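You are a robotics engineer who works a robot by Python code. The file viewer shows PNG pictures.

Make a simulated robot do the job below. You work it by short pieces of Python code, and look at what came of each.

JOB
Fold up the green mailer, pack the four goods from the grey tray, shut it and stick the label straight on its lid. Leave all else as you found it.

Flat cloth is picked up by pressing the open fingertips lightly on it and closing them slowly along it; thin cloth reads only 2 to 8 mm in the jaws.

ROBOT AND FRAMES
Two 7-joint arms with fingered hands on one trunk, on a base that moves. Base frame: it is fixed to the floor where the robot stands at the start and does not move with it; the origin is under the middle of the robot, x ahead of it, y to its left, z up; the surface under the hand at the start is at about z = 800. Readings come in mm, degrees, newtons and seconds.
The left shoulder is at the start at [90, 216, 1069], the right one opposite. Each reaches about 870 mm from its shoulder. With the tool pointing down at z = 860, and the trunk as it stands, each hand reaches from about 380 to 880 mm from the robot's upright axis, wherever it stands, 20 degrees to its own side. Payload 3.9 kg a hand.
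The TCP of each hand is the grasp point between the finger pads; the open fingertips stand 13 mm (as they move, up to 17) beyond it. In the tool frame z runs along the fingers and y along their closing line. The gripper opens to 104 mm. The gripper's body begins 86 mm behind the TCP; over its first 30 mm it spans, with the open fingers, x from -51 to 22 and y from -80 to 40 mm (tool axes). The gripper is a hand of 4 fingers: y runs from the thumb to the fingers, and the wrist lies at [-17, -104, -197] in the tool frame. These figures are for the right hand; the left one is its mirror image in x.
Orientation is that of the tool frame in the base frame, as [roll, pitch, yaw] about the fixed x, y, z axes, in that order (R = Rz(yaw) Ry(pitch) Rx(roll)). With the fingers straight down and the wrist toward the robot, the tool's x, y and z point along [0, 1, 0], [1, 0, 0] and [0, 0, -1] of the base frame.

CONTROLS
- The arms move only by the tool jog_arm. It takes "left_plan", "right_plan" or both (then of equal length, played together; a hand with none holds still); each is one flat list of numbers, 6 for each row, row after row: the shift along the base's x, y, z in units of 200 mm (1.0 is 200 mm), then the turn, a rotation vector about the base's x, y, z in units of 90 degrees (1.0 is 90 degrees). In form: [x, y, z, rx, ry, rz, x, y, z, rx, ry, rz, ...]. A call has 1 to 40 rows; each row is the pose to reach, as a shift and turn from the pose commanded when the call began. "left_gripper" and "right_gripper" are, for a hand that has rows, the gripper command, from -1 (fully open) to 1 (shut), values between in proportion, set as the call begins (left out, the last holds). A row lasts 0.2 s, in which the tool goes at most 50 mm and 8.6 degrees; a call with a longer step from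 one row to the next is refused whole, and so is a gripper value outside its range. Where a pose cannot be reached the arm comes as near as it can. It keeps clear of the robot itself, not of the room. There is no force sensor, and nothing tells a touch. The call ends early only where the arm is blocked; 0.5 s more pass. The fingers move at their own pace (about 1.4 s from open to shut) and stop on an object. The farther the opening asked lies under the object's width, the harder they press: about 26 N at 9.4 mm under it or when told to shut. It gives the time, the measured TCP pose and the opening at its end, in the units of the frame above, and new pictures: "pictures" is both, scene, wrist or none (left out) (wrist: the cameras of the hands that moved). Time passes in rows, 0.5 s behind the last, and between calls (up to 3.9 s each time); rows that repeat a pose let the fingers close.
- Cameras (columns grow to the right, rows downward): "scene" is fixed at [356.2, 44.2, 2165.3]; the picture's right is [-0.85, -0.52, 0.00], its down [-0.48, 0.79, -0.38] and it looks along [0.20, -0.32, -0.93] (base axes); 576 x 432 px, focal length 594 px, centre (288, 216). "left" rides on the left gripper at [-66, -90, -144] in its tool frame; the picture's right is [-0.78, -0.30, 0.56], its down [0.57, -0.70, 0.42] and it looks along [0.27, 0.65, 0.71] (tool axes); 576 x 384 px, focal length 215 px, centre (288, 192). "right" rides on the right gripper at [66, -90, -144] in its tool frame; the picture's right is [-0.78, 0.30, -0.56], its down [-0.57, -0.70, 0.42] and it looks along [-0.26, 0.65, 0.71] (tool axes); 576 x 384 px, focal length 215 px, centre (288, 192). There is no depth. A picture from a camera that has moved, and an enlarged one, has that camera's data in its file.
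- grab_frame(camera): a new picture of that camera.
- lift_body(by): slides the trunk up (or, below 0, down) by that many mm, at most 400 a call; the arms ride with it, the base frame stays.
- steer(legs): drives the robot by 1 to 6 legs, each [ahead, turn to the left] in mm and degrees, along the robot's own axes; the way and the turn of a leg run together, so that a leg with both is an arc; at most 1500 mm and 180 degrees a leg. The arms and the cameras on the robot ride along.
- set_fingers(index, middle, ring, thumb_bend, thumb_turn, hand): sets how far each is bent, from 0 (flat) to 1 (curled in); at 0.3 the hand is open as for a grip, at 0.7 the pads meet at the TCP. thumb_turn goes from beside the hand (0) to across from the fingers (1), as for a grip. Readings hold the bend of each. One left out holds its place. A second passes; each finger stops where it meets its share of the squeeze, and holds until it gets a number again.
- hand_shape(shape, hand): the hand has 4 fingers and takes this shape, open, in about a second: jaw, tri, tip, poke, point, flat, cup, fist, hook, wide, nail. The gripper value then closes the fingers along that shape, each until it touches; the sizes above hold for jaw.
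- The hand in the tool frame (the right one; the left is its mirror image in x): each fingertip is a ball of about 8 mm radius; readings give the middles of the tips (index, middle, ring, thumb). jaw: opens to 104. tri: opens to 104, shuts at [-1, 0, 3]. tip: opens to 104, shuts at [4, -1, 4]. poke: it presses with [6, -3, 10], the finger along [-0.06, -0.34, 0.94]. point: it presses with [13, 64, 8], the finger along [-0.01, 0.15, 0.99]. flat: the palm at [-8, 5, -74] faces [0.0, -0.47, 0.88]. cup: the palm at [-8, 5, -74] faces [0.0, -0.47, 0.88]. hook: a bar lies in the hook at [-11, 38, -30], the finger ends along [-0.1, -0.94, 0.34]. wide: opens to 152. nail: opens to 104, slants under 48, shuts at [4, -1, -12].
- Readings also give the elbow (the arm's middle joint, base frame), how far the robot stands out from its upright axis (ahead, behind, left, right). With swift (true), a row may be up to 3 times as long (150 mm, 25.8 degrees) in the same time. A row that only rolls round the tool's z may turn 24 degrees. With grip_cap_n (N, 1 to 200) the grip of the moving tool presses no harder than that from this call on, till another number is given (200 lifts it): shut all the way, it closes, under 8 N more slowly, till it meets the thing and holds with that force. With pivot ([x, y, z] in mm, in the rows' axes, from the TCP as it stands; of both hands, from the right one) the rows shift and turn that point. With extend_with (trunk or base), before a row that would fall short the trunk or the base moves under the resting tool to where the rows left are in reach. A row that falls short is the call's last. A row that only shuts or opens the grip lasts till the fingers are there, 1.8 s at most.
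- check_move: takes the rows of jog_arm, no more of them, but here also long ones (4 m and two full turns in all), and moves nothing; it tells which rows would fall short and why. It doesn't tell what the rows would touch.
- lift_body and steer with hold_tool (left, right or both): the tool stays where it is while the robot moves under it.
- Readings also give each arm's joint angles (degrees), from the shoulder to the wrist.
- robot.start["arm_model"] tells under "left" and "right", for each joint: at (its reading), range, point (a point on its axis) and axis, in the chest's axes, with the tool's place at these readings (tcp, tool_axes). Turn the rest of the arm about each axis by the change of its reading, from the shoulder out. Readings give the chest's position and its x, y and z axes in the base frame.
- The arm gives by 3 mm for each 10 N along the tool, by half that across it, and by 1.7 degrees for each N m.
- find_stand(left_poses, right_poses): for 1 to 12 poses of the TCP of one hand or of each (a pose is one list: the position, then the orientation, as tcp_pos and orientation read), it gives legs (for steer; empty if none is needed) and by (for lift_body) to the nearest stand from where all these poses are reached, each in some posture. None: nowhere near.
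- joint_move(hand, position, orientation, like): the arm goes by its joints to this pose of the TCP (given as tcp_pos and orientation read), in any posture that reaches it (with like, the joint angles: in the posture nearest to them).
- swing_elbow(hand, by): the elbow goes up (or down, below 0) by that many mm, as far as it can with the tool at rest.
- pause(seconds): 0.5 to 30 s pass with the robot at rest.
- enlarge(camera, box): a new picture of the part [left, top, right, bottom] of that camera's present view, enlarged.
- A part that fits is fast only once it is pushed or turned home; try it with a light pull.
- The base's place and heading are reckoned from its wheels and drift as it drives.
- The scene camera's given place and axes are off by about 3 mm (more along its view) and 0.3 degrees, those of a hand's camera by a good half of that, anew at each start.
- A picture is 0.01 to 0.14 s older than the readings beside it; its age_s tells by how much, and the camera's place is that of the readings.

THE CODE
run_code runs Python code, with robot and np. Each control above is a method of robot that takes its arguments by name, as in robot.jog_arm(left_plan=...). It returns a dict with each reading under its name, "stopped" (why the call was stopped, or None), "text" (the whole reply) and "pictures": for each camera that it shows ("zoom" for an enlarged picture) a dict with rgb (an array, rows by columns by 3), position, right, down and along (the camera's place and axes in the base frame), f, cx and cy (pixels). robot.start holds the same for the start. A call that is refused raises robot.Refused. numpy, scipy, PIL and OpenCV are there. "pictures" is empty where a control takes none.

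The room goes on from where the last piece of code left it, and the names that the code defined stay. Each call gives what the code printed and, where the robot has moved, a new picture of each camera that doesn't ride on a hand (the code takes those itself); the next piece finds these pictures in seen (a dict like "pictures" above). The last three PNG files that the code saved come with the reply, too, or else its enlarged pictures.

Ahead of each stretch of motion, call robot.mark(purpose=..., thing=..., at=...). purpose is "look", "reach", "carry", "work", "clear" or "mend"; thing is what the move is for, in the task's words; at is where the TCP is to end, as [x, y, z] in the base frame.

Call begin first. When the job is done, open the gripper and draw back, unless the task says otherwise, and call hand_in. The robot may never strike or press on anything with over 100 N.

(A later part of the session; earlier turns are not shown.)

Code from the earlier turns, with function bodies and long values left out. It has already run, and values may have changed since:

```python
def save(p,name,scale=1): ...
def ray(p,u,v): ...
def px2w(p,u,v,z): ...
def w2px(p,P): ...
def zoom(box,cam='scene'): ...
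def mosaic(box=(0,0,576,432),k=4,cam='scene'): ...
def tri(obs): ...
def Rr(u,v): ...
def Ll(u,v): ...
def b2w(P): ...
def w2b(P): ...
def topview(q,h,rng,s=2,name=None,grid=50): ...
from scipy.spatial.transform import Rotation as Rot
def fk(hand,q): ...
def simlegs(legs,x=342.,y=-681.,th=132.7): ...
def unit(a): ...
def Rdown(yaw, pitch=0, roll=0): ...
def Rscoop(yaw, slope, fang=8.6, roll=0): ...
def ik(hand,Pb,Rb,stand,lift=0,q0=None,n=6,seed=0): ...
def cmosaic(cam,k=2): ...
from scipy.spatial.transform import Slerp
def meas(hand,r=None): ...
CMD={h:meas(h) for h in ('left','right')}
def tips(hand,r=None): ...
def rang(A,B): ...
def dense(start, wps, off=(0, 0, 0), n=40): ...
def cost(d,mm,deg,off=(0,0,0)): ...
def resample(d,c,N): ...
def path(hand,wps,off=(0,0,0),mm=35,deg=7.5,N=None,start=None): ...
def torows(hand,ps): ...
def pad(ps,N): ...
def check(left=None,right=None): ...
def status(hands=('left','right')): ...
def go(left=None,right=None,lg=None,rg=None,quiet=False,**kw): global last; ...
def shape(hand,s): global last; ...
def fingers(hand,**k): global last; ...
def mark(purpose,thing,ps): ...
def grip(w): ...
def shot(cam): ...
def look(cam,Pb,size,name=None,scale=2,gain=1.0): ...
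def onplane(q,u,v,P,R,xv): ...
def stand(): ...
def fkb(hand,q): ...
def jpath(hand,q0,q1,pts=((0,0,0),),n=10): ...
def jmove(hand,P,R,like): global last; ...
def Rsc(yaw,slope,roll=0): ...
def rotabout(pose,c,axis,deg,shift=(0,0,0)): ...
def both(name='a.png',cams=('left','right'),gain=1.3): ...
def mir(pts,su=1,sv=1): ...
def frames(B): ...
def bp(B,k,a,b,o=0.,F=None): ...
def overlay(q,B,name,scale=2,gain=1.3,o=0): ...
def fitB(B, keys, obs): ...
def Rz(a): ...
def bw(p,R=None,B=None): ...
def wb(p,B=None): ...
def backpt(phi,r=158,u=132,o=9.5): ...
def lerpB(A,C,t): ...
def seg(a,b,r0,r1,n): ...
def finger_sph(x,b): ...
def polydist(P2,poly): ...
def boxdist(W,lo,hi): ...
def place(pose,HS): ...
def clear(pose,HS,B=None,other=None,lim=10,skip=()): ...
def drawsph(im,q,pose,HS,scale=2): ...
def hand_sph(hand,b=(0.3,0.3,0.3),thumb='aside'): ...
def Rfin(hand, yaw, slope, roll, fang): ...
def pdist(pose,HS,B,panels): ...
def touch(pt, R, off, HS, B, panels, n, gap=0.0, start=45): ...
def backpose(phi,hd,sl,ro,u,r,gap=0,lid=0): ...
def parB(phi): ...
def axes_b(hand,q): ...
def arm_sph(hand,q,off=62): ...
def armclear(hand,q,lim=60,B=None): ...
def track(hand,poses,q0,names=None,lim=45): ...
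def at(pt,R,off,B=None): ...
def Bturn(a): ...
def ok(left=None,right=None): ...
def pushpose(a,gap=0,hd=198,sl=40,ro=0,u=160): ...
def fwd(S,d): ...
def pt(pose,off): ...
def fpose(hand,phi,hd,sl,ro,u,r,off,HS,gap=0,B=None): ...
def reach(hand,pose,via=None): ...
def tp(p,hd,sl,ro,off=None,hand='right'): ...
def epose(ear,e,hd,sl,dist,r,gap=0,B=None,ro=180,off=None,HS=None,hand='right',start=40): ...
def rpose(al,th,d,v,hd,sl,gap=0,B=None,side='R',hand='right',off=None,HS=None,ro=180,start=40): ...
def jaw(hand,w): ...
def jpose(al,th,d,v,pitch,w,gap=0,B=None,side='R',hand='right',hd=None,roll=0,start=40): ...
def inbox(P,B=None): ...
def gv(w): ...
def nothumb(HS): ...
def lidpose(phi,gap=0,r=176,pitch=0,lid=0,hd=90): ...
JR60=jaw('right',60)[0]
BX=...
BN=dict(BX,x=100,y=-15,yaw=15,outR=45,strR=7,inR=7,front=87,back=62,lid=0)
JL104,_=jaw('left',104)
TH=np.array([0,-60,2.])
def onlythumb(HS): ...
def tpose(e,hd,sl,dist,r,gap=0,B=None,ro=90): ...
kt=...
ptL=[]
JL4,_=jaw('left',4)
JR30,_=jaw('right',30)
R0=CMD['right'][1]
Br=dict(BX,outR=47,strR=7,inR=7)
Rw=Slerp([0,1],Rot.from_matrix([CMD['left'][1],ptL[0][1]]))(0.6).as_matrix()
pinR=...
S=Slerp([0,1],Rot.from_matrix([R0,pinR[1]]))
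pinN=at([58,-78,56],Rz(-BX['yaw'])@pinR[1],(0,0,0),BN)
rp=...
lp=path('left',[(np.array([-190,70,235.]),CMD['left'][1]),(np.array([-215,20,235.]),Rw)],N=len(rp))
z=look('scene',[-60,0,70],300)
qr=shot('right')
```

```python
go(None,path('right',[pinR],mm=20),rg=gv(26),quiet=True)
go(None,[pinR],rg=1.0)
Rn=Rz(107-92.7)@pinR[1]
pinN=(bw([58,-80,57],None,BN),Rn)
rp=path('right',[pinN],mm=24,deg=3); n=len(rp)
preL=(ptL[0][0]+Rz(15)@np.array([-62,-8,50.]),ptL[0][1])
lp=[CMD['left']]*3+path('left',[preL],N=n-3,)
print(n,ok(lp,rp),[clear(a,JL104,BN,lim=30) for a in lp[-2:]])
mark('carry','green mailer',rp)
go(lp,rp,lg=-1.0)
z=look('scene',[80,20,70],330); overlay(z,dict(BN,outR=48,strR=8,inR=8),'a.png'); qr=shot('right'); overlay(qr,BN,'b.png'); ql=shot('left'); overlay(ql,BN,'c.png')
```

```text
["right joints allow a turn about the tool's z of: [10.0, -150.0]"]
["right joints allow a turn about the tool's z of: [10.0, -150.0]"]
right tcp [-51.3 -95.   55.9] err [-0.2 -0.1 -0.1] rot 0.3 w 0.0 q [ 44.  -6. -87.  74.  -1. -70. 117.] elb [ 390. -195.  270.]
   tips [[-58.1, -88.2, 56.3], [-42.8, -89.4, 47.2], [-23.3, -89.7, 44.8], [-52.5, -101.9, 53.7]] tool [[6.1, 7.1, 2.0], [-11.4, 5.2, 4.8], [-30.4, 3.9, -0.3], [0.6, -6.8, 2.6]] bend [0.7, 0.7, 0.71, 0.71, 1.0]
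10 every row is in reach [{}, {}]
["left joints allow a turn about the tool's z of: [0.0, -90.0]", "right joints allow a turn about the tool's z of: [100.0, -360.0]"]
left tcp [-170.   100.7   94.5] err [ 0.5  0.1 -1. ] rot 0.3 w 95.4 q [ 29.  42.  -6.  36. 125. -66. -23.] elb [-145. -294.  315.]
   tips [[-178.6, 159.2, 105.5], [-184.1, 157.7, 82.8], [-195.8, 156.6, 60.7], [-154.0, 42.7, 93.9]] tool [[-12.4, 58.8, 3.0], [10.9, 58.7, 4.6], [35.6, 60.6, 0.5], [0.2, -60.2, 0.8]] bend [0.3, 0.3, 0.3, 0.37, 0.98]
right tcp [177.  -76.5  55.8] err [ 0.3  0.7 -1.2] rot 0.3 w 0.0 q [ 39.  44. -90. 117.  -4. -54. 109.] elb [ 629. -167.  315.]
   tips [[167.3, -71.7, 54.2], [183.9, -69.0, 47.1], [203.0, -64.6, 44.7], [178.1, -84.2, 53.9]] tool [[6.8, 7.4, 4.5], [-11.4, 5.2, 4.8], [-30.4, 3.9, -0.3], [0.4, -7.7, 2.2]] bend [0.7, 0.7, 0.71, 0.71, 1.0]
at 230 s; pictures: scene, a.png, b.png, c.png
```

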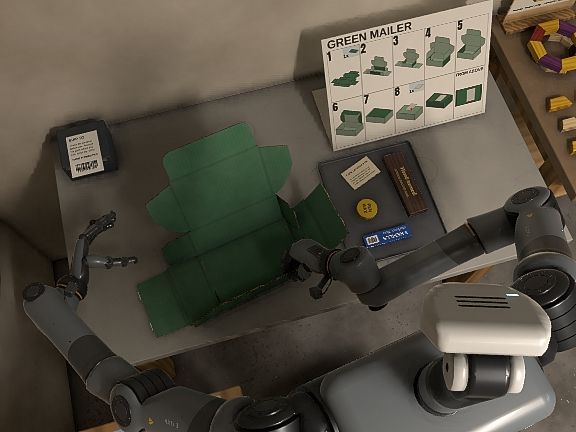

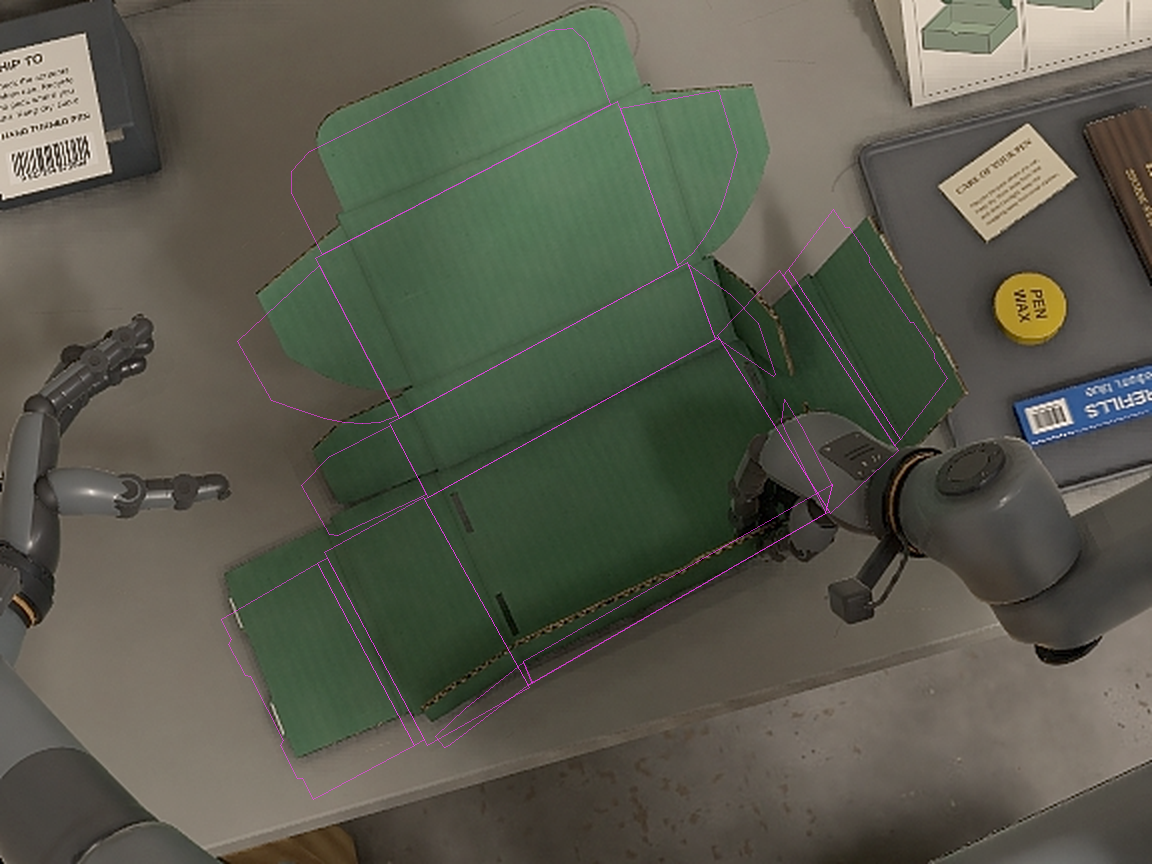

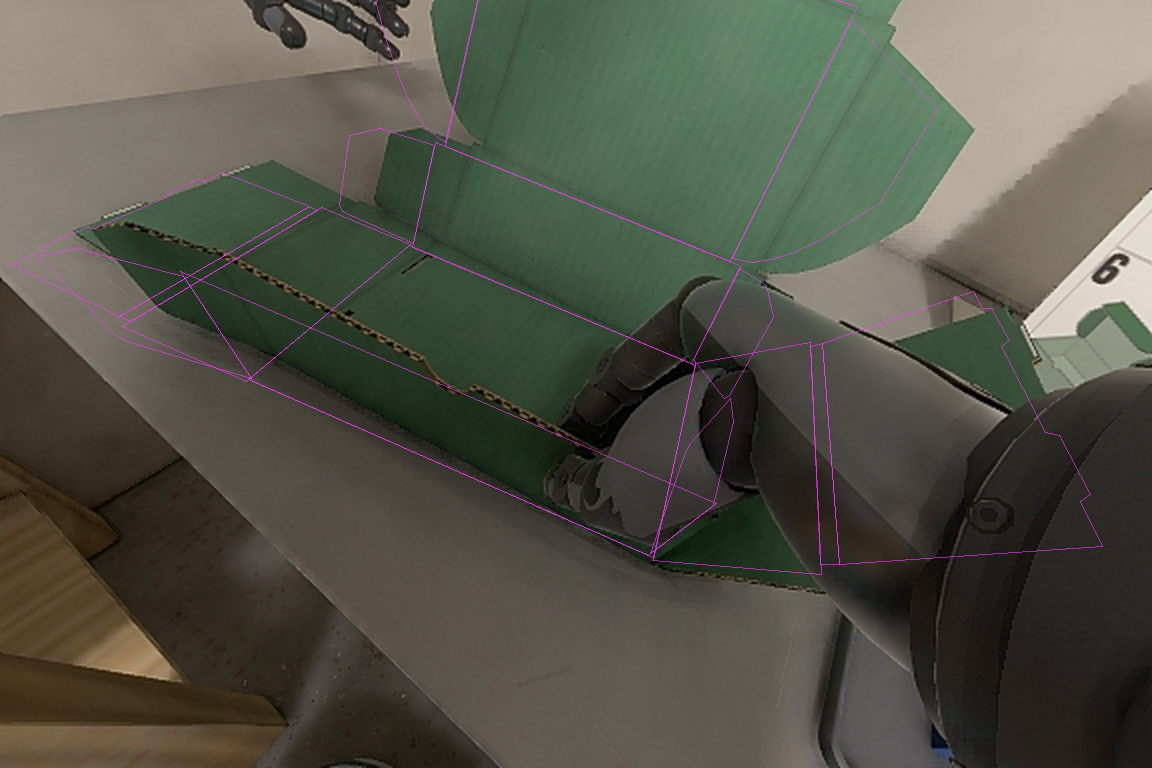

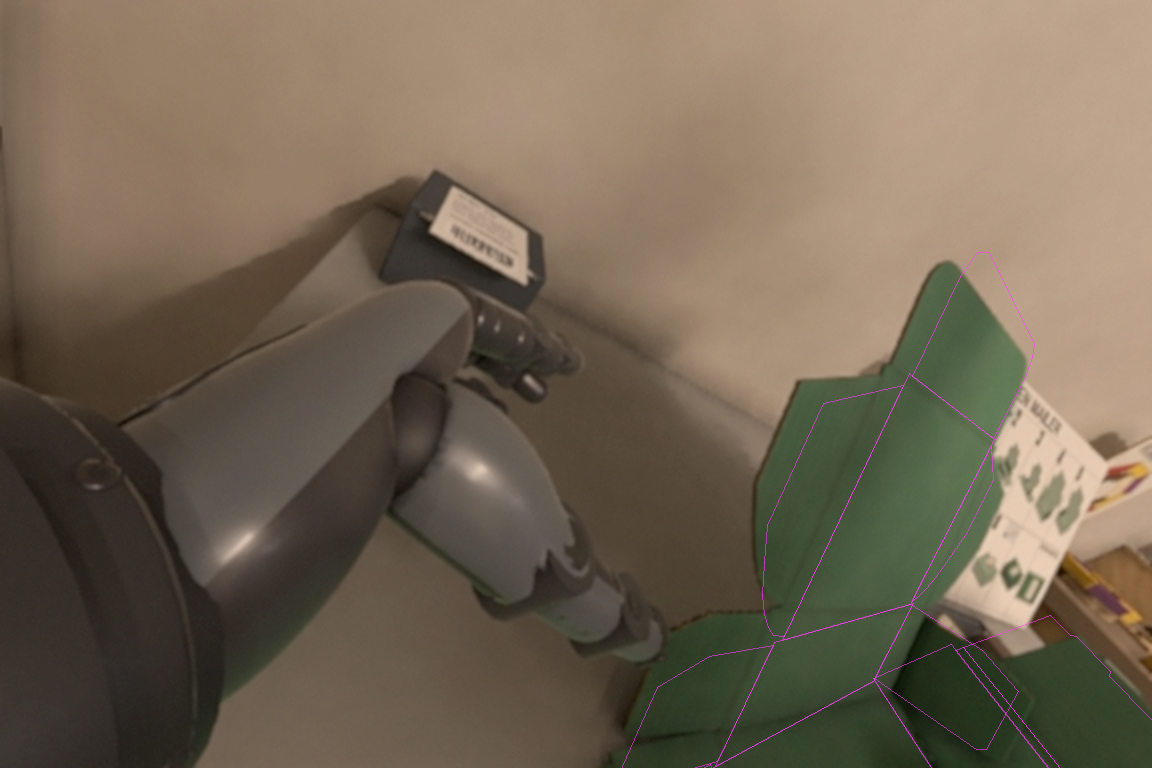

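```python
lab1=look('left',[-225,340,80],130,'b.png',gain=1.3); labS=look('scene',[-225,360,80],110,'c.png')
BX=fitB(dict(BN,x=107,y=-8,yaw=10.5,outR=48,strR=8,inR=8),['x','y','yaw','front','back','lid','earBR','outR','inR','earBL'],[(z,'base',-111.5,40,463,512),(z,'base',-111.5,-40,507,613),(z,'inL',-273.5,69.5,225,574),(z,'inL',-273.5,-69.5,300,757),(z,'earBL',-185,132,313,449),(z,'dustL',-173,267,258,294),(z,'lid',-107,296,338,214),(z,'dustR',173,267,751,85),(z,'back',114.5,150,712,257),(z,'earBR',185,82,792,375),(z,'inR',273.5,69.5,868,217),(z,'inR',273.5,-69.5,966,393),(z,'earFL',-185,-132,421,710),(qr,'inL',-273.5,69.5,272,161),(qr,'inL',-273.5,-69.5,75,233),(qr,'earBL',-185,132,390,134),(qr,'dustR',173,267,974,130),(qr,'earFL',-185,-132,95,229),(ql,'dustL',-173,267,797,381)])
ptL=[]
for k in kt:
    pose,d,Bk=tpose(*k); ptL.append(pose); print(k[0],'tcp',inbox(pose[0]).round(),d[1:],clear(pose,JL104,Bk,lim=12,skip=('earBL',)))
lp=path('left',[(ptL[0][0]+Rz(BX['yaw'])@np.array([-35,0,8.]),ptL[0][1]),ptL[0]],mm=25); n0=len(lp)
print([clear(a,JL104,BX,lim=12) for a in lp])
lp+=path('left',ptL[1:],mm=14,start=lp[-1]); print(n0,len(lp),ok(lp)); status()
```

```text
{'x': 105.7, 'y': -8.0, 'yaw': 9.6, 'front': 86.4, 'back': 60.9, 'lid': -1.4, 'earBR': 76.9, 'outR': 46.8, 'inR': 5.6, 'earBL': -4.5} res mm [2.3 1.1 2.9 3.5 1.6 2.1 0.5 1.3 0.7 0.2 0.7 0.8 2.9 5.1 6.  1.8 1.6 2.3
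 3.5]
-7 tcp [-169.  191.   44.] ('thumb/earBL', array([-183.,  143.])) {'ring/table': 5, 'ringtip/table': 3}
-7 tcp [-171.  181.   50.] ('thumbtip/earBL', array([-170.,  139.])) {'ring/table': 10, 'ringtip/table': 8}
20 tcp [-171.  153.   54.] ('thumbtip/earBL', array([-168.,  129.])) {'ringtip/table': 12}
45 tcp [-160.  131.   57.] ('thumbtip/earBL', array([-166.,  121.])) {}
70 tcp [-143.  116.   58.] ('thumbtip/earBL', array([-164.,  115.])) {}
95 tcp [-122.  112.   61.] ('thumbtip/earBL', array([-162.,  115.])) {}
120 tcp [-103.  118.   60.] ('thumbtip/earBL', array([-158.,  117.])) {'index/dustL': 10, 'palm/dustL': 11}
140 tcp [-94. 129.  58.] ('thumbtip/earBL', array([-152.,  121.])) {'palm/dustL': 7}
[{}, {}, {}, {'ring/table': 10, 'ringtip/table': 8}, {'ring/table': 5, 'ringtip/table': 3}]
5 16 left hand would fall short: row 1, 2, 3, 4, 5, 6, 7 (row 1: the arm is stretched; short by 7.0 mm and 1.0 degrees; another posture of the arm reaches the last pose; with 
left tcp [-170.   100.7   94.5] err [ 0.5  0.1 -1. ] rot 0.3 w 95.4 q [ 29.  42.  -6.  36. 125. -66. -23.] elb [-145. -294.  315.]
   tips [[-178.6, 159.2, 105.5], [-184.1, 157.7, 82.8], [-195.8, 156.6, 60.7], [-154.0, 42.7, 93.9]] tool [[-12.4, 58.8, 3.0], [10.9, 58.7, 4.6], [35.6, 60.6, 0.5], [0.2, -60.2, 0.8]] bend [0.3, 0.3, 0.3, 0.37, 0.98]
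right tcp [177.  -76.5  55.8] err [ 0.3  0.7 -1.2] rot 0.3 w 0.0 q [ 39.  44. -90. 117.  -4. -54. 109.] elb [ 629. -167.  315.]
   tips [[167.3, -71.7, 54.2], [183.9, -69.0, 47.1], [203.0, -64.6, 44.7], [178.1, -84.2, 53.9]] tool [[6.8, 7.4, 4.5], [-11.4, 5.2, 4.8], [-30.4, 3.9, -0.3], [0.4, -7.7, 2.2]] bend [0.7, 0.7, 0.71, 0.71, 1.0]
at 234 s; pictures: scene, b.png, c.png
```

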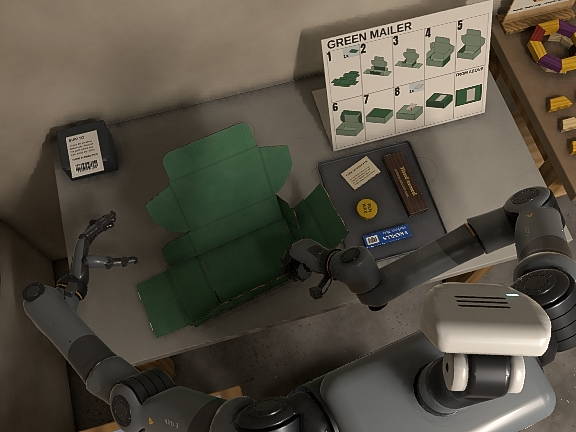

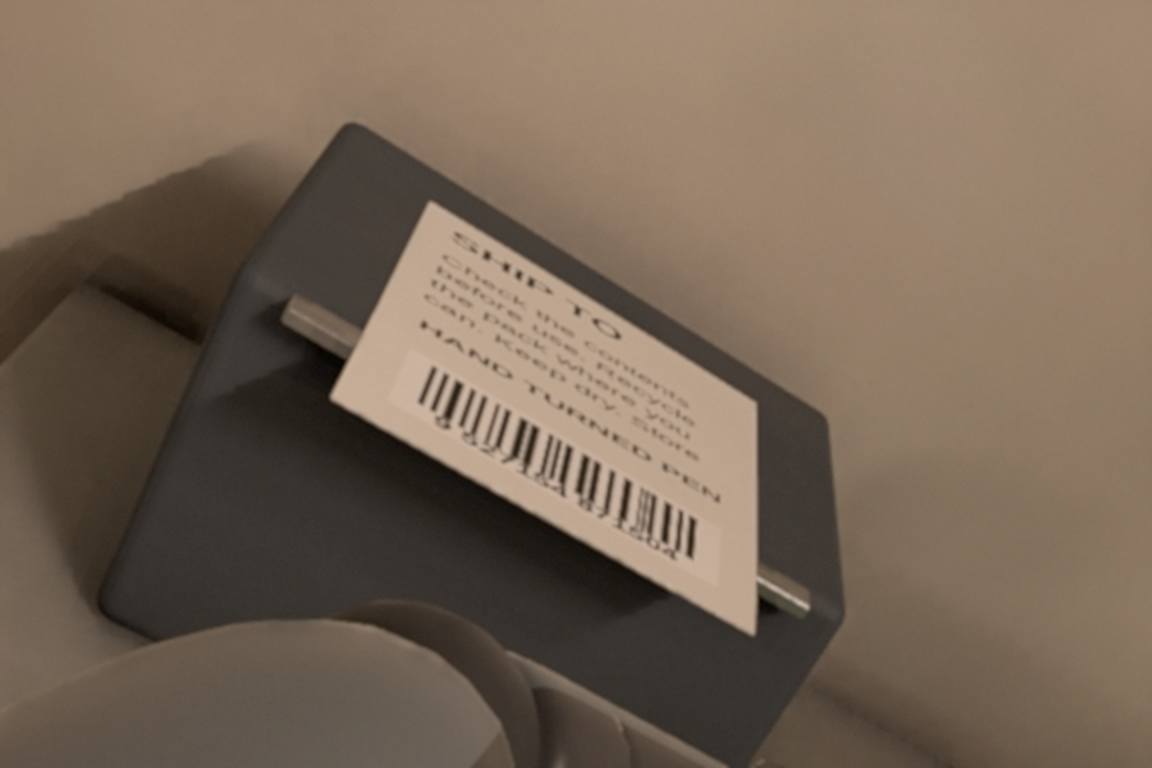

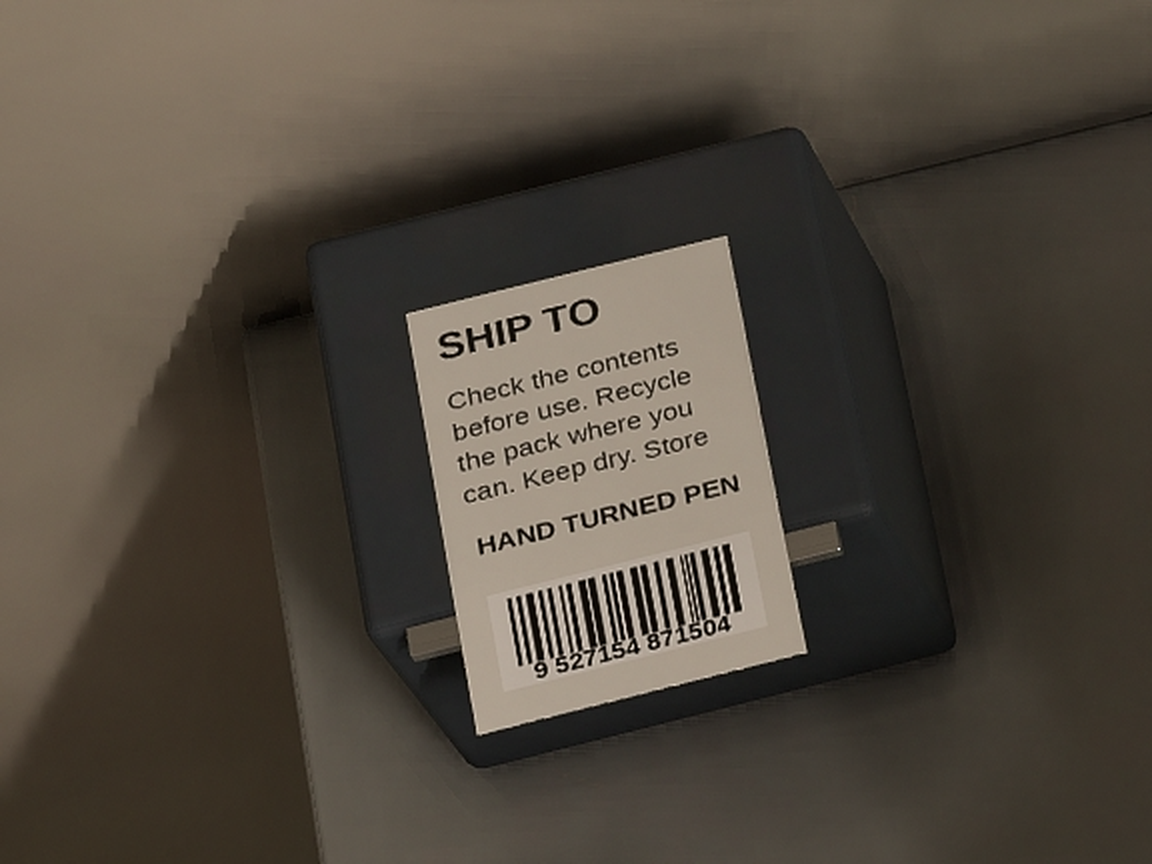

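```python
LAB={}
for nm,a,b in [('BL',(430,202),(406,313)),('BR',(757,402),(727,236)),('FR',(755,635),(808,653)),('FL',(330,399),(477,735))]:
    X,e=tri([(lab1,a[0]/2,a[1]/2),(labS,b[0]/2,b[1]/2)]); LAB[nm]=w2b(X); print(nm,LAB[nm].round(1),e)
kt=[(-5,14,27,54,66,10),(-5,14,27,54,66),(20,12,25,54,54),(45,9,21,52,46),(70,6,18,50,40),(95,3,16,48,40),(120,1,15,44,42),(138,0,14,38,46)]
ptL=[]
for k in kt:
    pose,d,Bk=tpose(*k); ptL.append(pose); print(k[0],'tcp',inbox(pose[0]).round(),d[1:],clear(pose,JL104,Bk,lim=12,skip=('earBL',)))
lp=path('left',[(ptL[0][0]+Rz(BX['yaw'])@np.array([-35,-3,10.]),ptL[0][1]),ptL[0]],mm=25); n0=len(lp)
print([clear(a,JL104,BX,lim=12) for a in lp])
lp+=path('left',ptL[1:],mm=14,start=lp[-1]); print(n0,len(lp),ok(lp))
```

```text
BL [-262.2  408.2   74.6] [array([-0.4, -0.4]), array([0.6, 0. ])]
BR [-185.6  407.8   75.4] [array([-0.3, -0.4]), array([0.6, 0.1])]
FR [-185.3  293.4   74. ] [array([0. , 0.1]), array([0.1, 0. ])]
FL [-262.1  293.5   73.4] [array([0.1, 0.1]), array([0.1, 0. ])]
-5 tcp [-182.  190.   46.] ('thumb/earBL', array([-180.,  146.])) {'ring/table': 10, 'ringtip/table': 6}
-5 tcp [-184.  178.   53.] ('thumb/earBL', array([-180.,  146.])) {}
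20 tcp [-183.  152.   54.] ('thumb/earBL', array([-181.,  133.])) {}
45 tcp [-170.  130.   57.] ('thumbtip/earBL', array([-166.,  121.])) {}
70 tcp [-149.  116.   58.] ('thumbtip/earBL', array([-164.,  115.])) {}
95 tcp [-125.  112.   61.] ('thumbtip/earBL', array([-162.,  115.])) {}
120 tcp [-104.  118.   60.] ('thumbtip/earBL', array([-159.,  117.])) {'index/dustL': 10}
138 tcp [-95. 129.  58.] ('thumbtip/earBL', array([-153.,  121.])) {'palm/dustL': 8}
[{}, {}, {}, {'ringtip/table': 12}, {'thumb/earBL': 11, 'ring/table': 10, 'ringtip/table': 6}]
5 16 every row is in reach
at 236 s; pictures: scene
```

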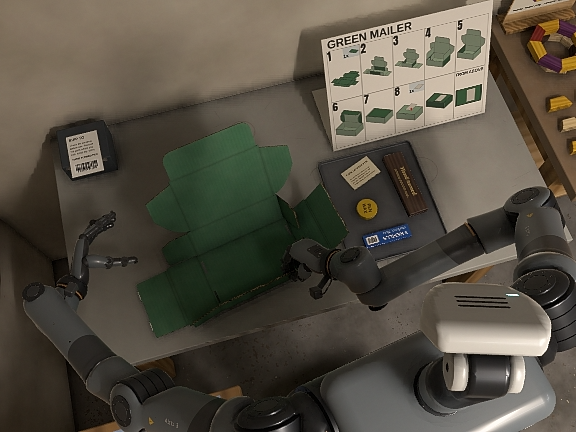

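```python
Rpress=(CMD['right'][0]+[0,0,-5.5],CMD['right'][1])
mark('work','back left ear of the green mailer',lp)
go(lp,path('right',[Rpress],N=2))
B=dict(BX,earBL=138)
z=look('scene',[40,30,60],260); overlay(z,B,'a.png'); qr=shot('right'); overlay(qr,B,'b.png'); ql=shot('left'); overlay(ql,B,'c.png')
```

```text
["left joints allow a turn about the tool's z of: [20.0, -110.0]", "right joints allow a turn about the tool's z of: [100.0, -350.0]"]
left tcp [ -8.1 101.6  57.4] err [ 1.2 -1.4 -0.8] rot 0.3 w 93.3 q [ 19.  33. -13.  58. 126. -52. -20.] elb [-105. -328.  262.]
   tips [[-11.8, 160.6, 68.6], [-15.8, 159.8, 45.6], [-25.9, 160.1, 22.6], [2.8, 47.8, 58.2]] tool [[-12.4, 58.8, 3.0], [10.9, 58.7, 4.6], [35.6, 60.6, 0.5], [-1.2, -54.9, 1.8]] bend [0.3, 0.3, 0.3, 0.4, 0.97]
right tcp [176.8 -75.4  53.7] err [0.1 1.9 2.2] rot 0.4 w 0.0 q [ 39.  44. -90. 116.  -5. -54. 109.] elb [ 631. -166.  316.]
   tips [[167.0, -70.6, 52.1], [183.7, -67.8, 45.0], [202.8, -63.4, 42.6], [177.9, -83.1, 51.8]] tool [[6.8, 7.4, 4.5], [-11.4, 5.2, 4.8], [-30.4, 3.9, -0.3], [0.4, -7.7, 2.2]] bend [0.7, 0.71, 0.71, 0.71, 1.0]
at 242 s; pictures: scene, a.png, b.png, c.png
```

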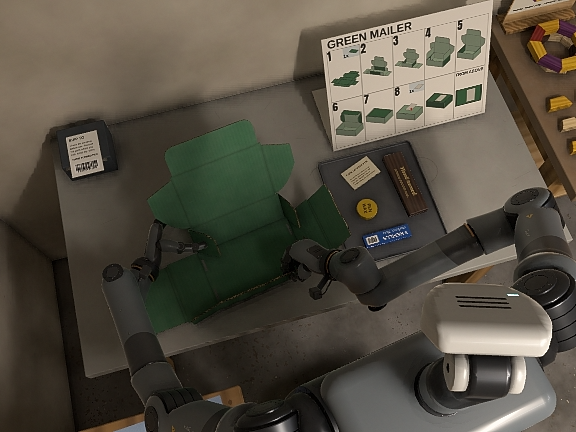

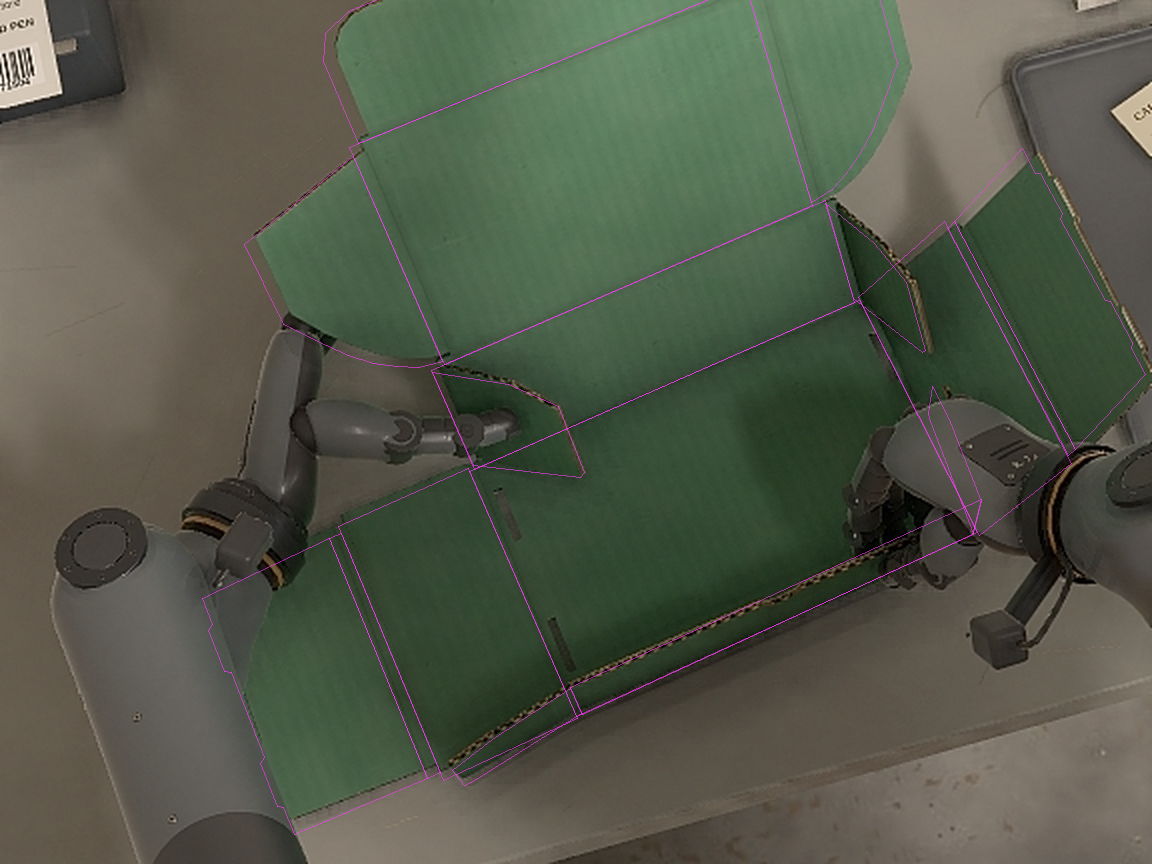

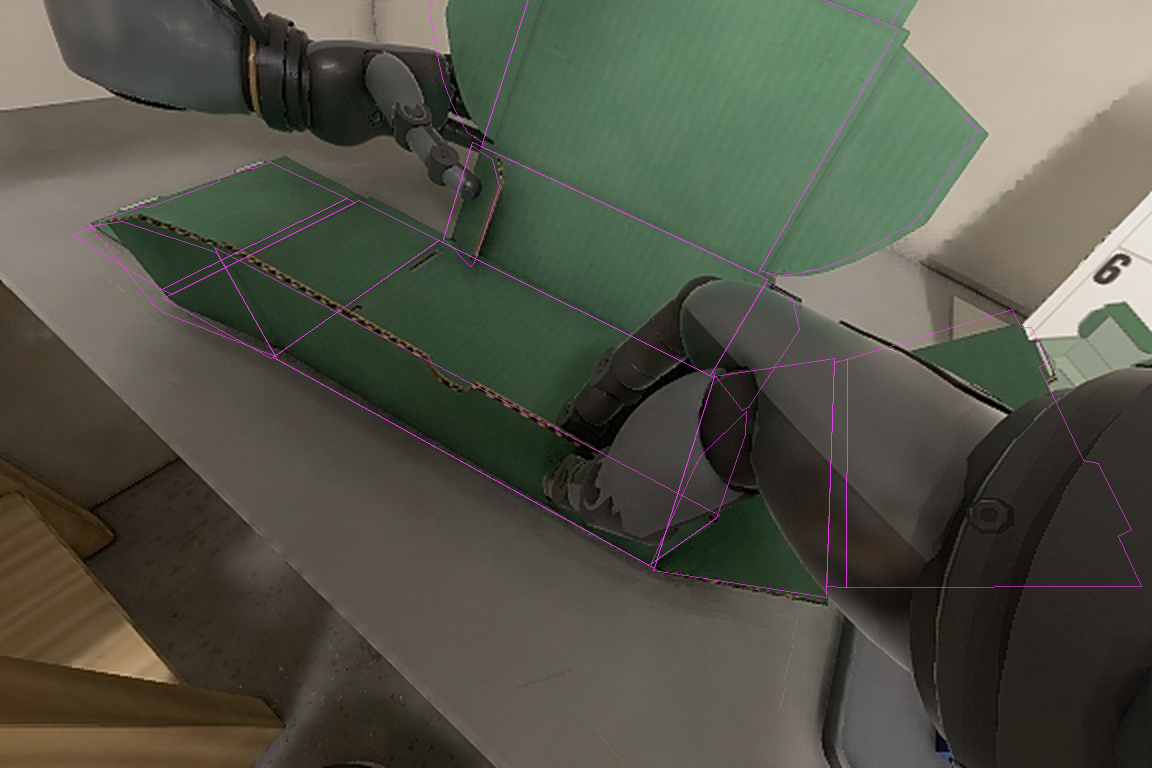

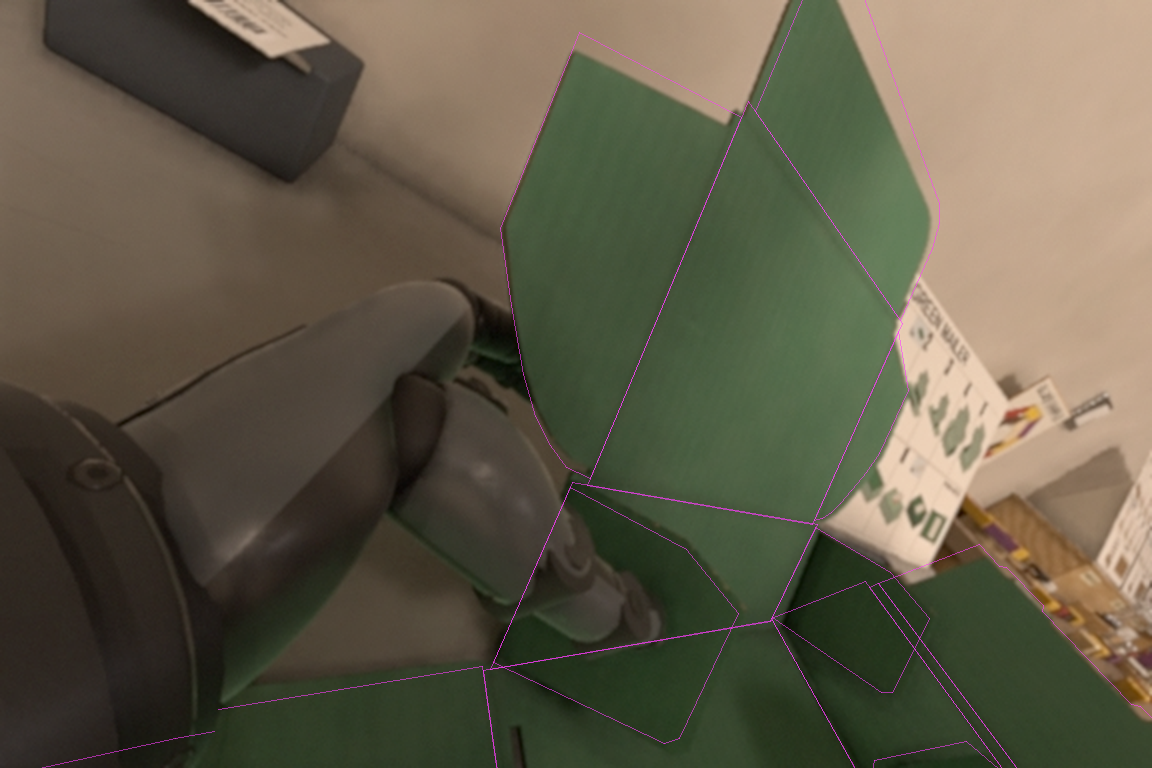

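```python
BX=fitB(dict(BX,earBL=140),['x','y','yaw','front','back','lid','earBL'],[(z,'base',-111.5,40,510,514),(z,'base',-111.5,-40,561,643),(z,'inL',-273.5,-69.5,293,820),(z,'earBL',-185,132,561,408),(z,'dustL',-173,267,255,236),(z,'lid',-107,296,360,138),(z,'back',114.5,150,835,200),(z,'back',-114.5,150,440,366),(z,'inR',273.5,69.5,1040,155),(z,'earFL',-185,-132,450,765),(z,'outL',-193.5,76.5,342,518),(qr,'inL',-273.5,69.5,283,156),(qr,'inL',-273.5,-69.5,92,222),(qr,'dustR',173,267,987,133),(ql,'dustL',-173,267,573,52)])
gL=at([-89,80,55],Rfin('left',0,14,90,0),(0,0,0)); gL=rotabout(gL,gL[0],Rz(BX['yaw'])@np.array([1,0,0.]),-4)
print(clear(gL,JL4,dict(BX,back=83,earBL=172),lim=10))
lp=path('left',[gL],N=5)+[gL]*2
mark('work','back wall of the green mailer',lp)
go(lp,None,lg=1.0); status(('right',))
B=dict(BX,back=83,earBL=172)
z=look('scene',[40,30,60],260); overlay(z,B,'a.png'); qr=shot('right'); overlay(qr,B,'b.png'); ql=shot('left'); overlay(ql,B,'c.png')
```

```text
{'x': 107.0, 'y': -6.0, 'yaw': 8.0, 'front': 83.0, 'back': 63.9, 'lid': -6.6, 'earBL': 135.8} res mm [2.5 1.3 2.8 0.5 3.9 2.7 1.8 1.9 4.7 0.9 3.4 5.6 7.5 3.4 4.9]
{'index/back': 1, 'indextip/back': -2, 'middle/back': 5, 'middletip/back': -1, 'ring/back': 5, 'ringtip/back': 0, 'thumb/back': 8, 'thumbtip/back': 2, 'index/lid': 3, 'indextip/lid': 3, 'index/earBL': 4, 'indextip/earBL': 2, 'middle/earBL': 8, 'middletip/earBL': 3, 'ring/earBL': 7, 'ringtip/earBL': 3, 'thumb/earBL': 6, 'thumbtip/earBL': -2, 'index/dustL': 6}
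["left joints allow a turn about the tool's z of: [30.0, -130.0]"]
left tcp [ 8.3 59.3 53.4] err [ 0.6 -1.5 -1.6] rot 0.1 w 76.0 q [ 11.  38. -17.  71. 127. -47. -13.] elb [-125. -376.  263.]
   tips [[8.4, 108.5, 59.4], [5.5, 92.5, 39.6], [-3.7, 88.4, 19.3], [18.3, 9.0, 56.0]] tool [[-10.8, 48.2, 4.4], [10.6, 34.2, 4.5], [32.8, 32.8, 0.1], [0.3, -51.3, 3.1]] bend [0.39, 0.5, 0.51, 0.37, 0.99]
right tcp [176.8 -75.4  53.7] err [0.1 1.9 2.2] rot 0.5 w 0.0 q [ 39.  43. -90. 116.  -5. -53. 109.] elb [ 627. -169.  316.]
   tips [[167.9, -71.0, 54.2], [183.7, -67.8, 45.0], [202.8, -63.4, 42.7], [177.9, -83.1, 51.7]] tool [[6.9, 6.8, 2.3], [-11.4, 5.2, 4.8], [-30.4, 3.9, -0.3], [0.4, -7.7, 2.2]] bend [0.7, 0.71, 0.71, 0.71, 1.0]
at 244 s; pictures: scene, a.png, b.png, c.png
```

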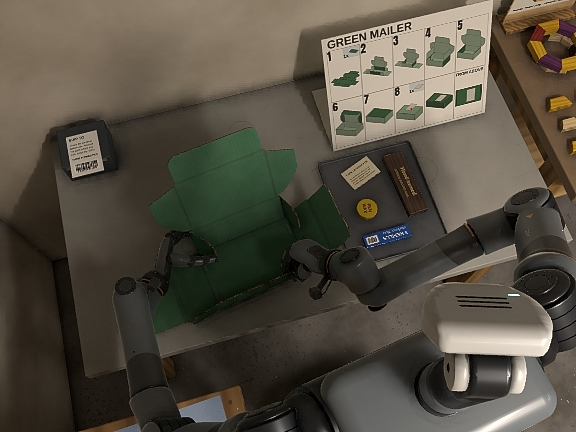

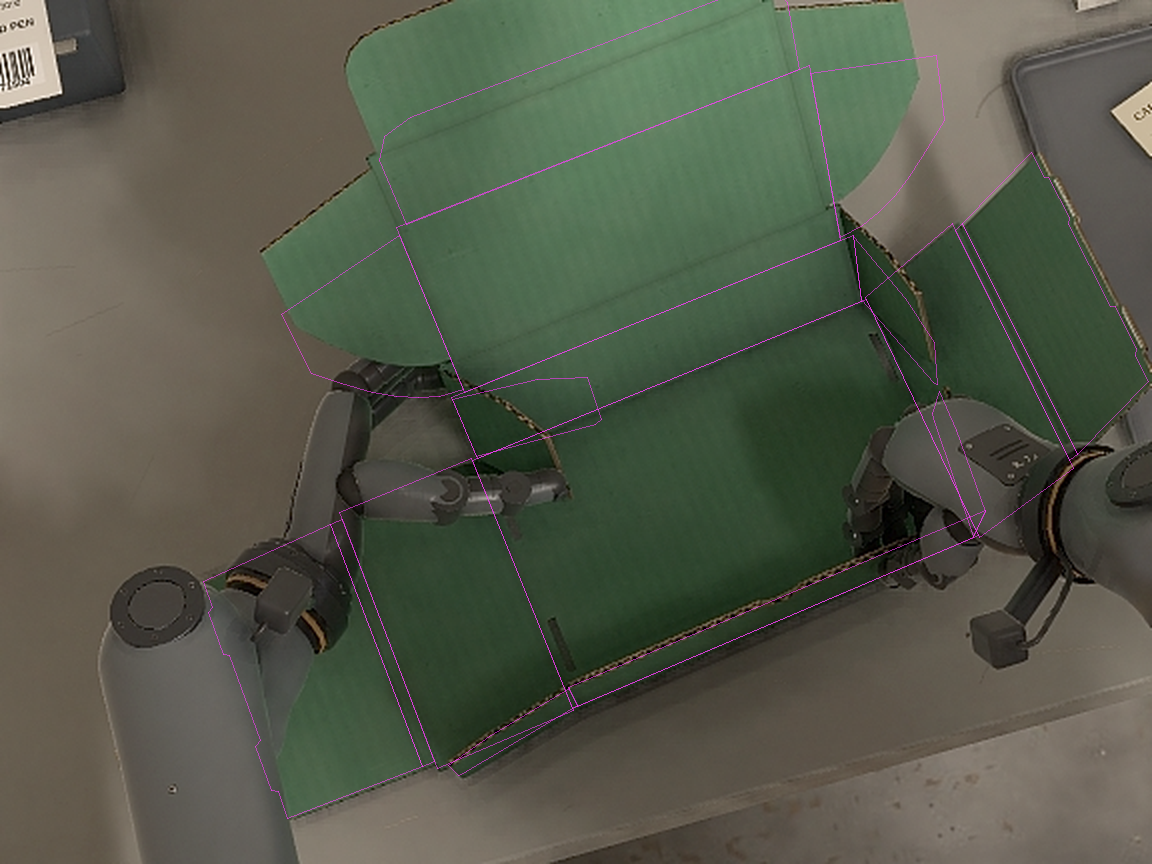

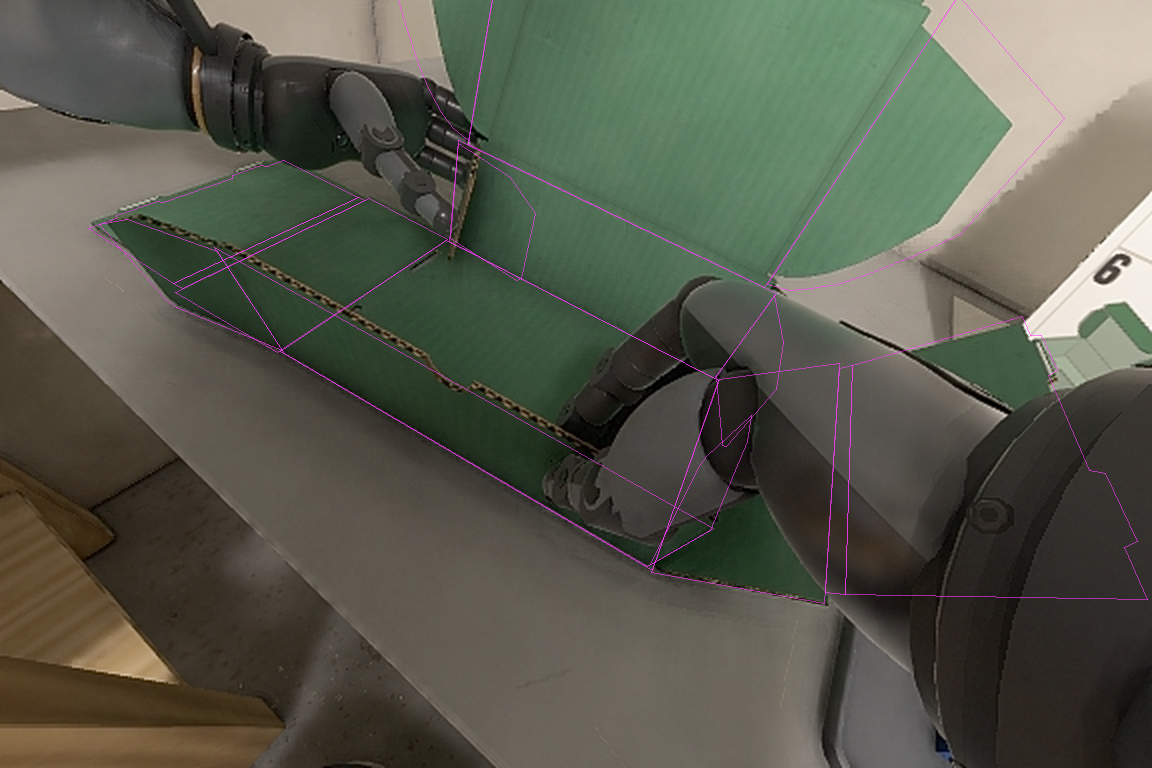

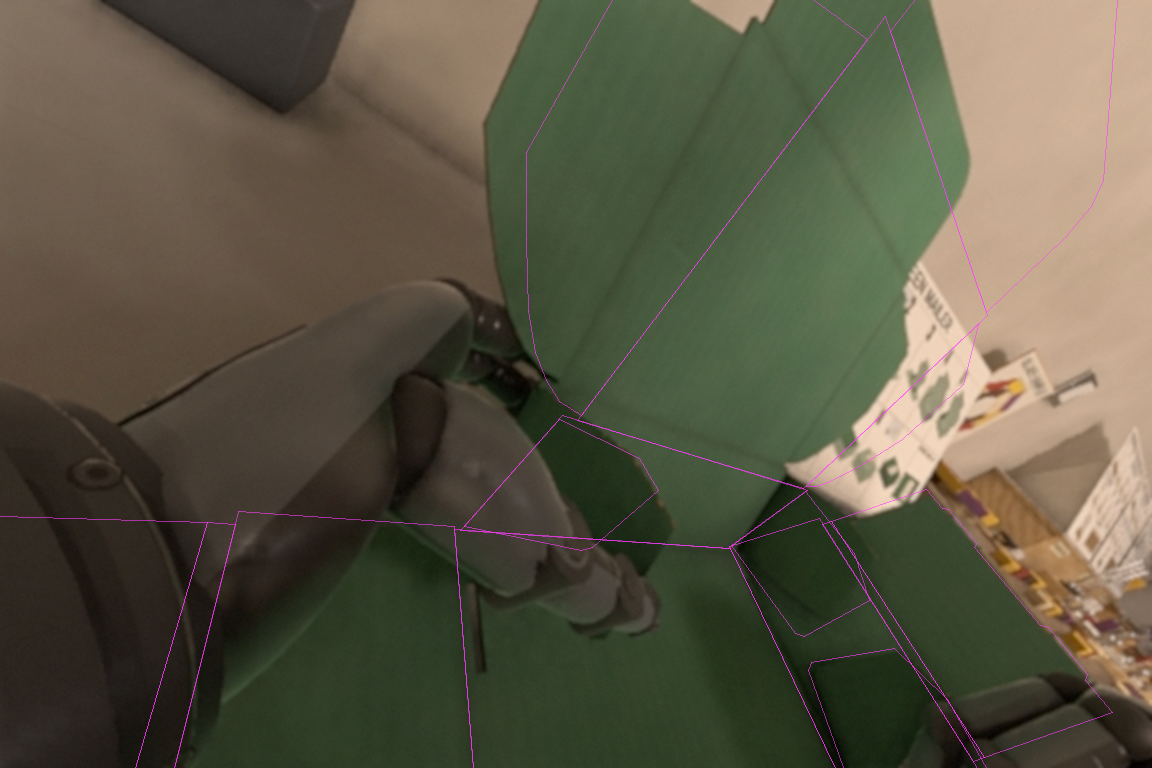

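```python
BX.update(x=108,y=-7,yaw=8.3,back=62,lid=-2,front=86)
p1=tpose(134,0,13,40,46,ro=80)[0]; p2,d,Bk=tpose(153,0,12,35,48,ro=76)
print(inbox(p1[0]).round(),inbox(p2[0]).round(),d,clear(p2,JL104,Bk,lim=10)); print((p2[1]@[-1,0,0]).round(2))
if (Rz(-BX['yaw'])@p2[1]@[-1,0,0])[1]<0:
    p1=tpose(134,0,13,40,46,ro=100)[0]; p2,d,Bk=tpose(153,0,12,35,48,ro=104); print('other roll',inbox(p1[0]).round(),inbox(p2[0]).round(),d,clear(p2,JL104,Bk,lim=10),(p2[1]@[-1,0,0]).round(2))
gW=(bw([-89,104,50]),p2[1]); print(clear(gW,JL4,dict(BX,back=61,earBL=172),lim=10))
lp=path('left',[p1,p2],mm=14); print([inbox(pt(a,TH)[0]).round() for a in lp],ok(lp+[gW]))
```

```text
[-98. 124.  49.] [-93. 134.  42.] (np.float64(0.031999999999996476), 'thumbtip/earBL', array([-150.,  123.])) {'thumb/earBL': 5, 'thumbtip/earBL': 0, 'middle/table': 8, 'middletip/table': 8, 'ring/table': -10, 'ringtip/table': -8, 'palm/table': 7}
[0.16 0.27 0.95]
{'index/back': 1, 'indextip/back': -1, 'middletip/back': 5, 'thumb/back': 5, 'thumbtip/back': -2, 'index/lid': 1, 'indextip/lid': 1, 'index/earBL': 3, 'indextip/earBL': 3, 'middletip/earBL': 8, 'thumb/earBL': 3, 'thumbtip/earBL': -6, 'index/dustL': 4, 'ring/table': 3, 'ringtip/table': 6}
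[array([-89.,  33.,  59.]), array([-91.,  44.,  59.]), array([-93.,  56.,  59.]), array([-93.,  67.,  58.]), array([-88.,  76.,  56.])] every row is in reach
at 244 s; pictures: scene
```

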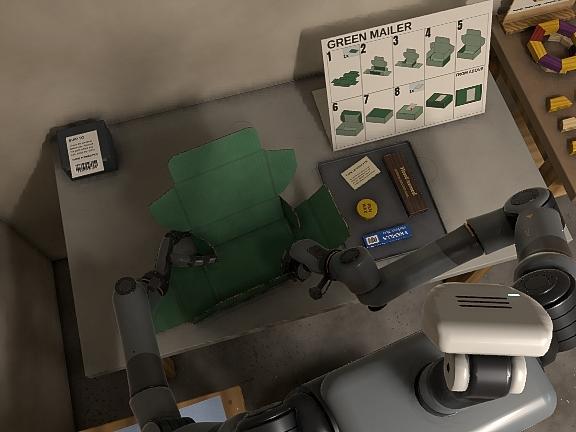

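```python
p1=tpose(134,0,14,40,46,ro=90)[0]; p2,d,Bk=tpose(153,0,13,35,50,ro=89); print(inbox(p2[0]).round(),clear(p2,JL104,Bk,lim=10))
gW=(bw([-89,101,52]),Rz(BX['yaw'])@Rfin('left',0,12,80,0))
cl=path('left',[gW],N=6,start=p2)
for a,w in zip(cl,(72,57,42,27,12,4)): print(w,inbox(a[0]).round(),clear(a,jaw('left',w)[0],dict(BX,back=61,earBL=170),lim=6,skip=('earBL',)))
lp=[CMD['left']]+path('left',[p1,p2],mm=14)
mark('mend','back left ear of the green mailer',lp)
go(lp,None,lg=-1.0)
B=dict(BX,earBL=153); z=look('scene',[20,50,60],200); overlay(z,B,'a.png')
```

```text
[-90. 137.  57.] {'thumb/earBL': 5, 'thumbtip/earBL': 0}
72 [-90. 131.  56.] {}
57 [-90. 125.  55.] {'thumbtip/back': 5}
42 [-90. 119.  54.] {'thumbtip/back': 4}
27 [-89. 113.  54.] {'thumbtip/back': 2}
12 [-89. 107.  53.] {'index/back': 5, 'indextip/back': 3, 'thumbtip/back': 0, 'index/lid': 4, 'indextip/lid': 3}
4 [-89. 101.  52.] {'index/back': -4, 'indextip/back': -5, 'middletip/back': 2, 'thumbtip/back': 1, 'index/lid': -4, 'indextip/lid': -4, 'index/dustL': -1}
["left joints allow a turn about the tool's z of: [10.0, -110.0]"]
left tcp [  0.7 113.5  57.5] err [ 1.5 -1.6  0.8] rot 0.7 w 95.7 q [ 23.  32. -14.  52. 125. -55. -20.] elb [-100. -307.  271.]
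   tips [[-1.9, 172.2, 67.0], [-5.9, 172.9, 44.5], [-15.2, 169.9, 21.8], [10.6, 53.5, 59.7]] tool [[-12.0, 58.2, 3.0], [10.7, 60.0, 4.3], [35.1, 58.9, 0.0], [-0.9, -60.9, 1.3]] bend [0.3, 0.3, 0.3, 0.36, 0.97]
at 247 s; pictures: scene, a.png
```

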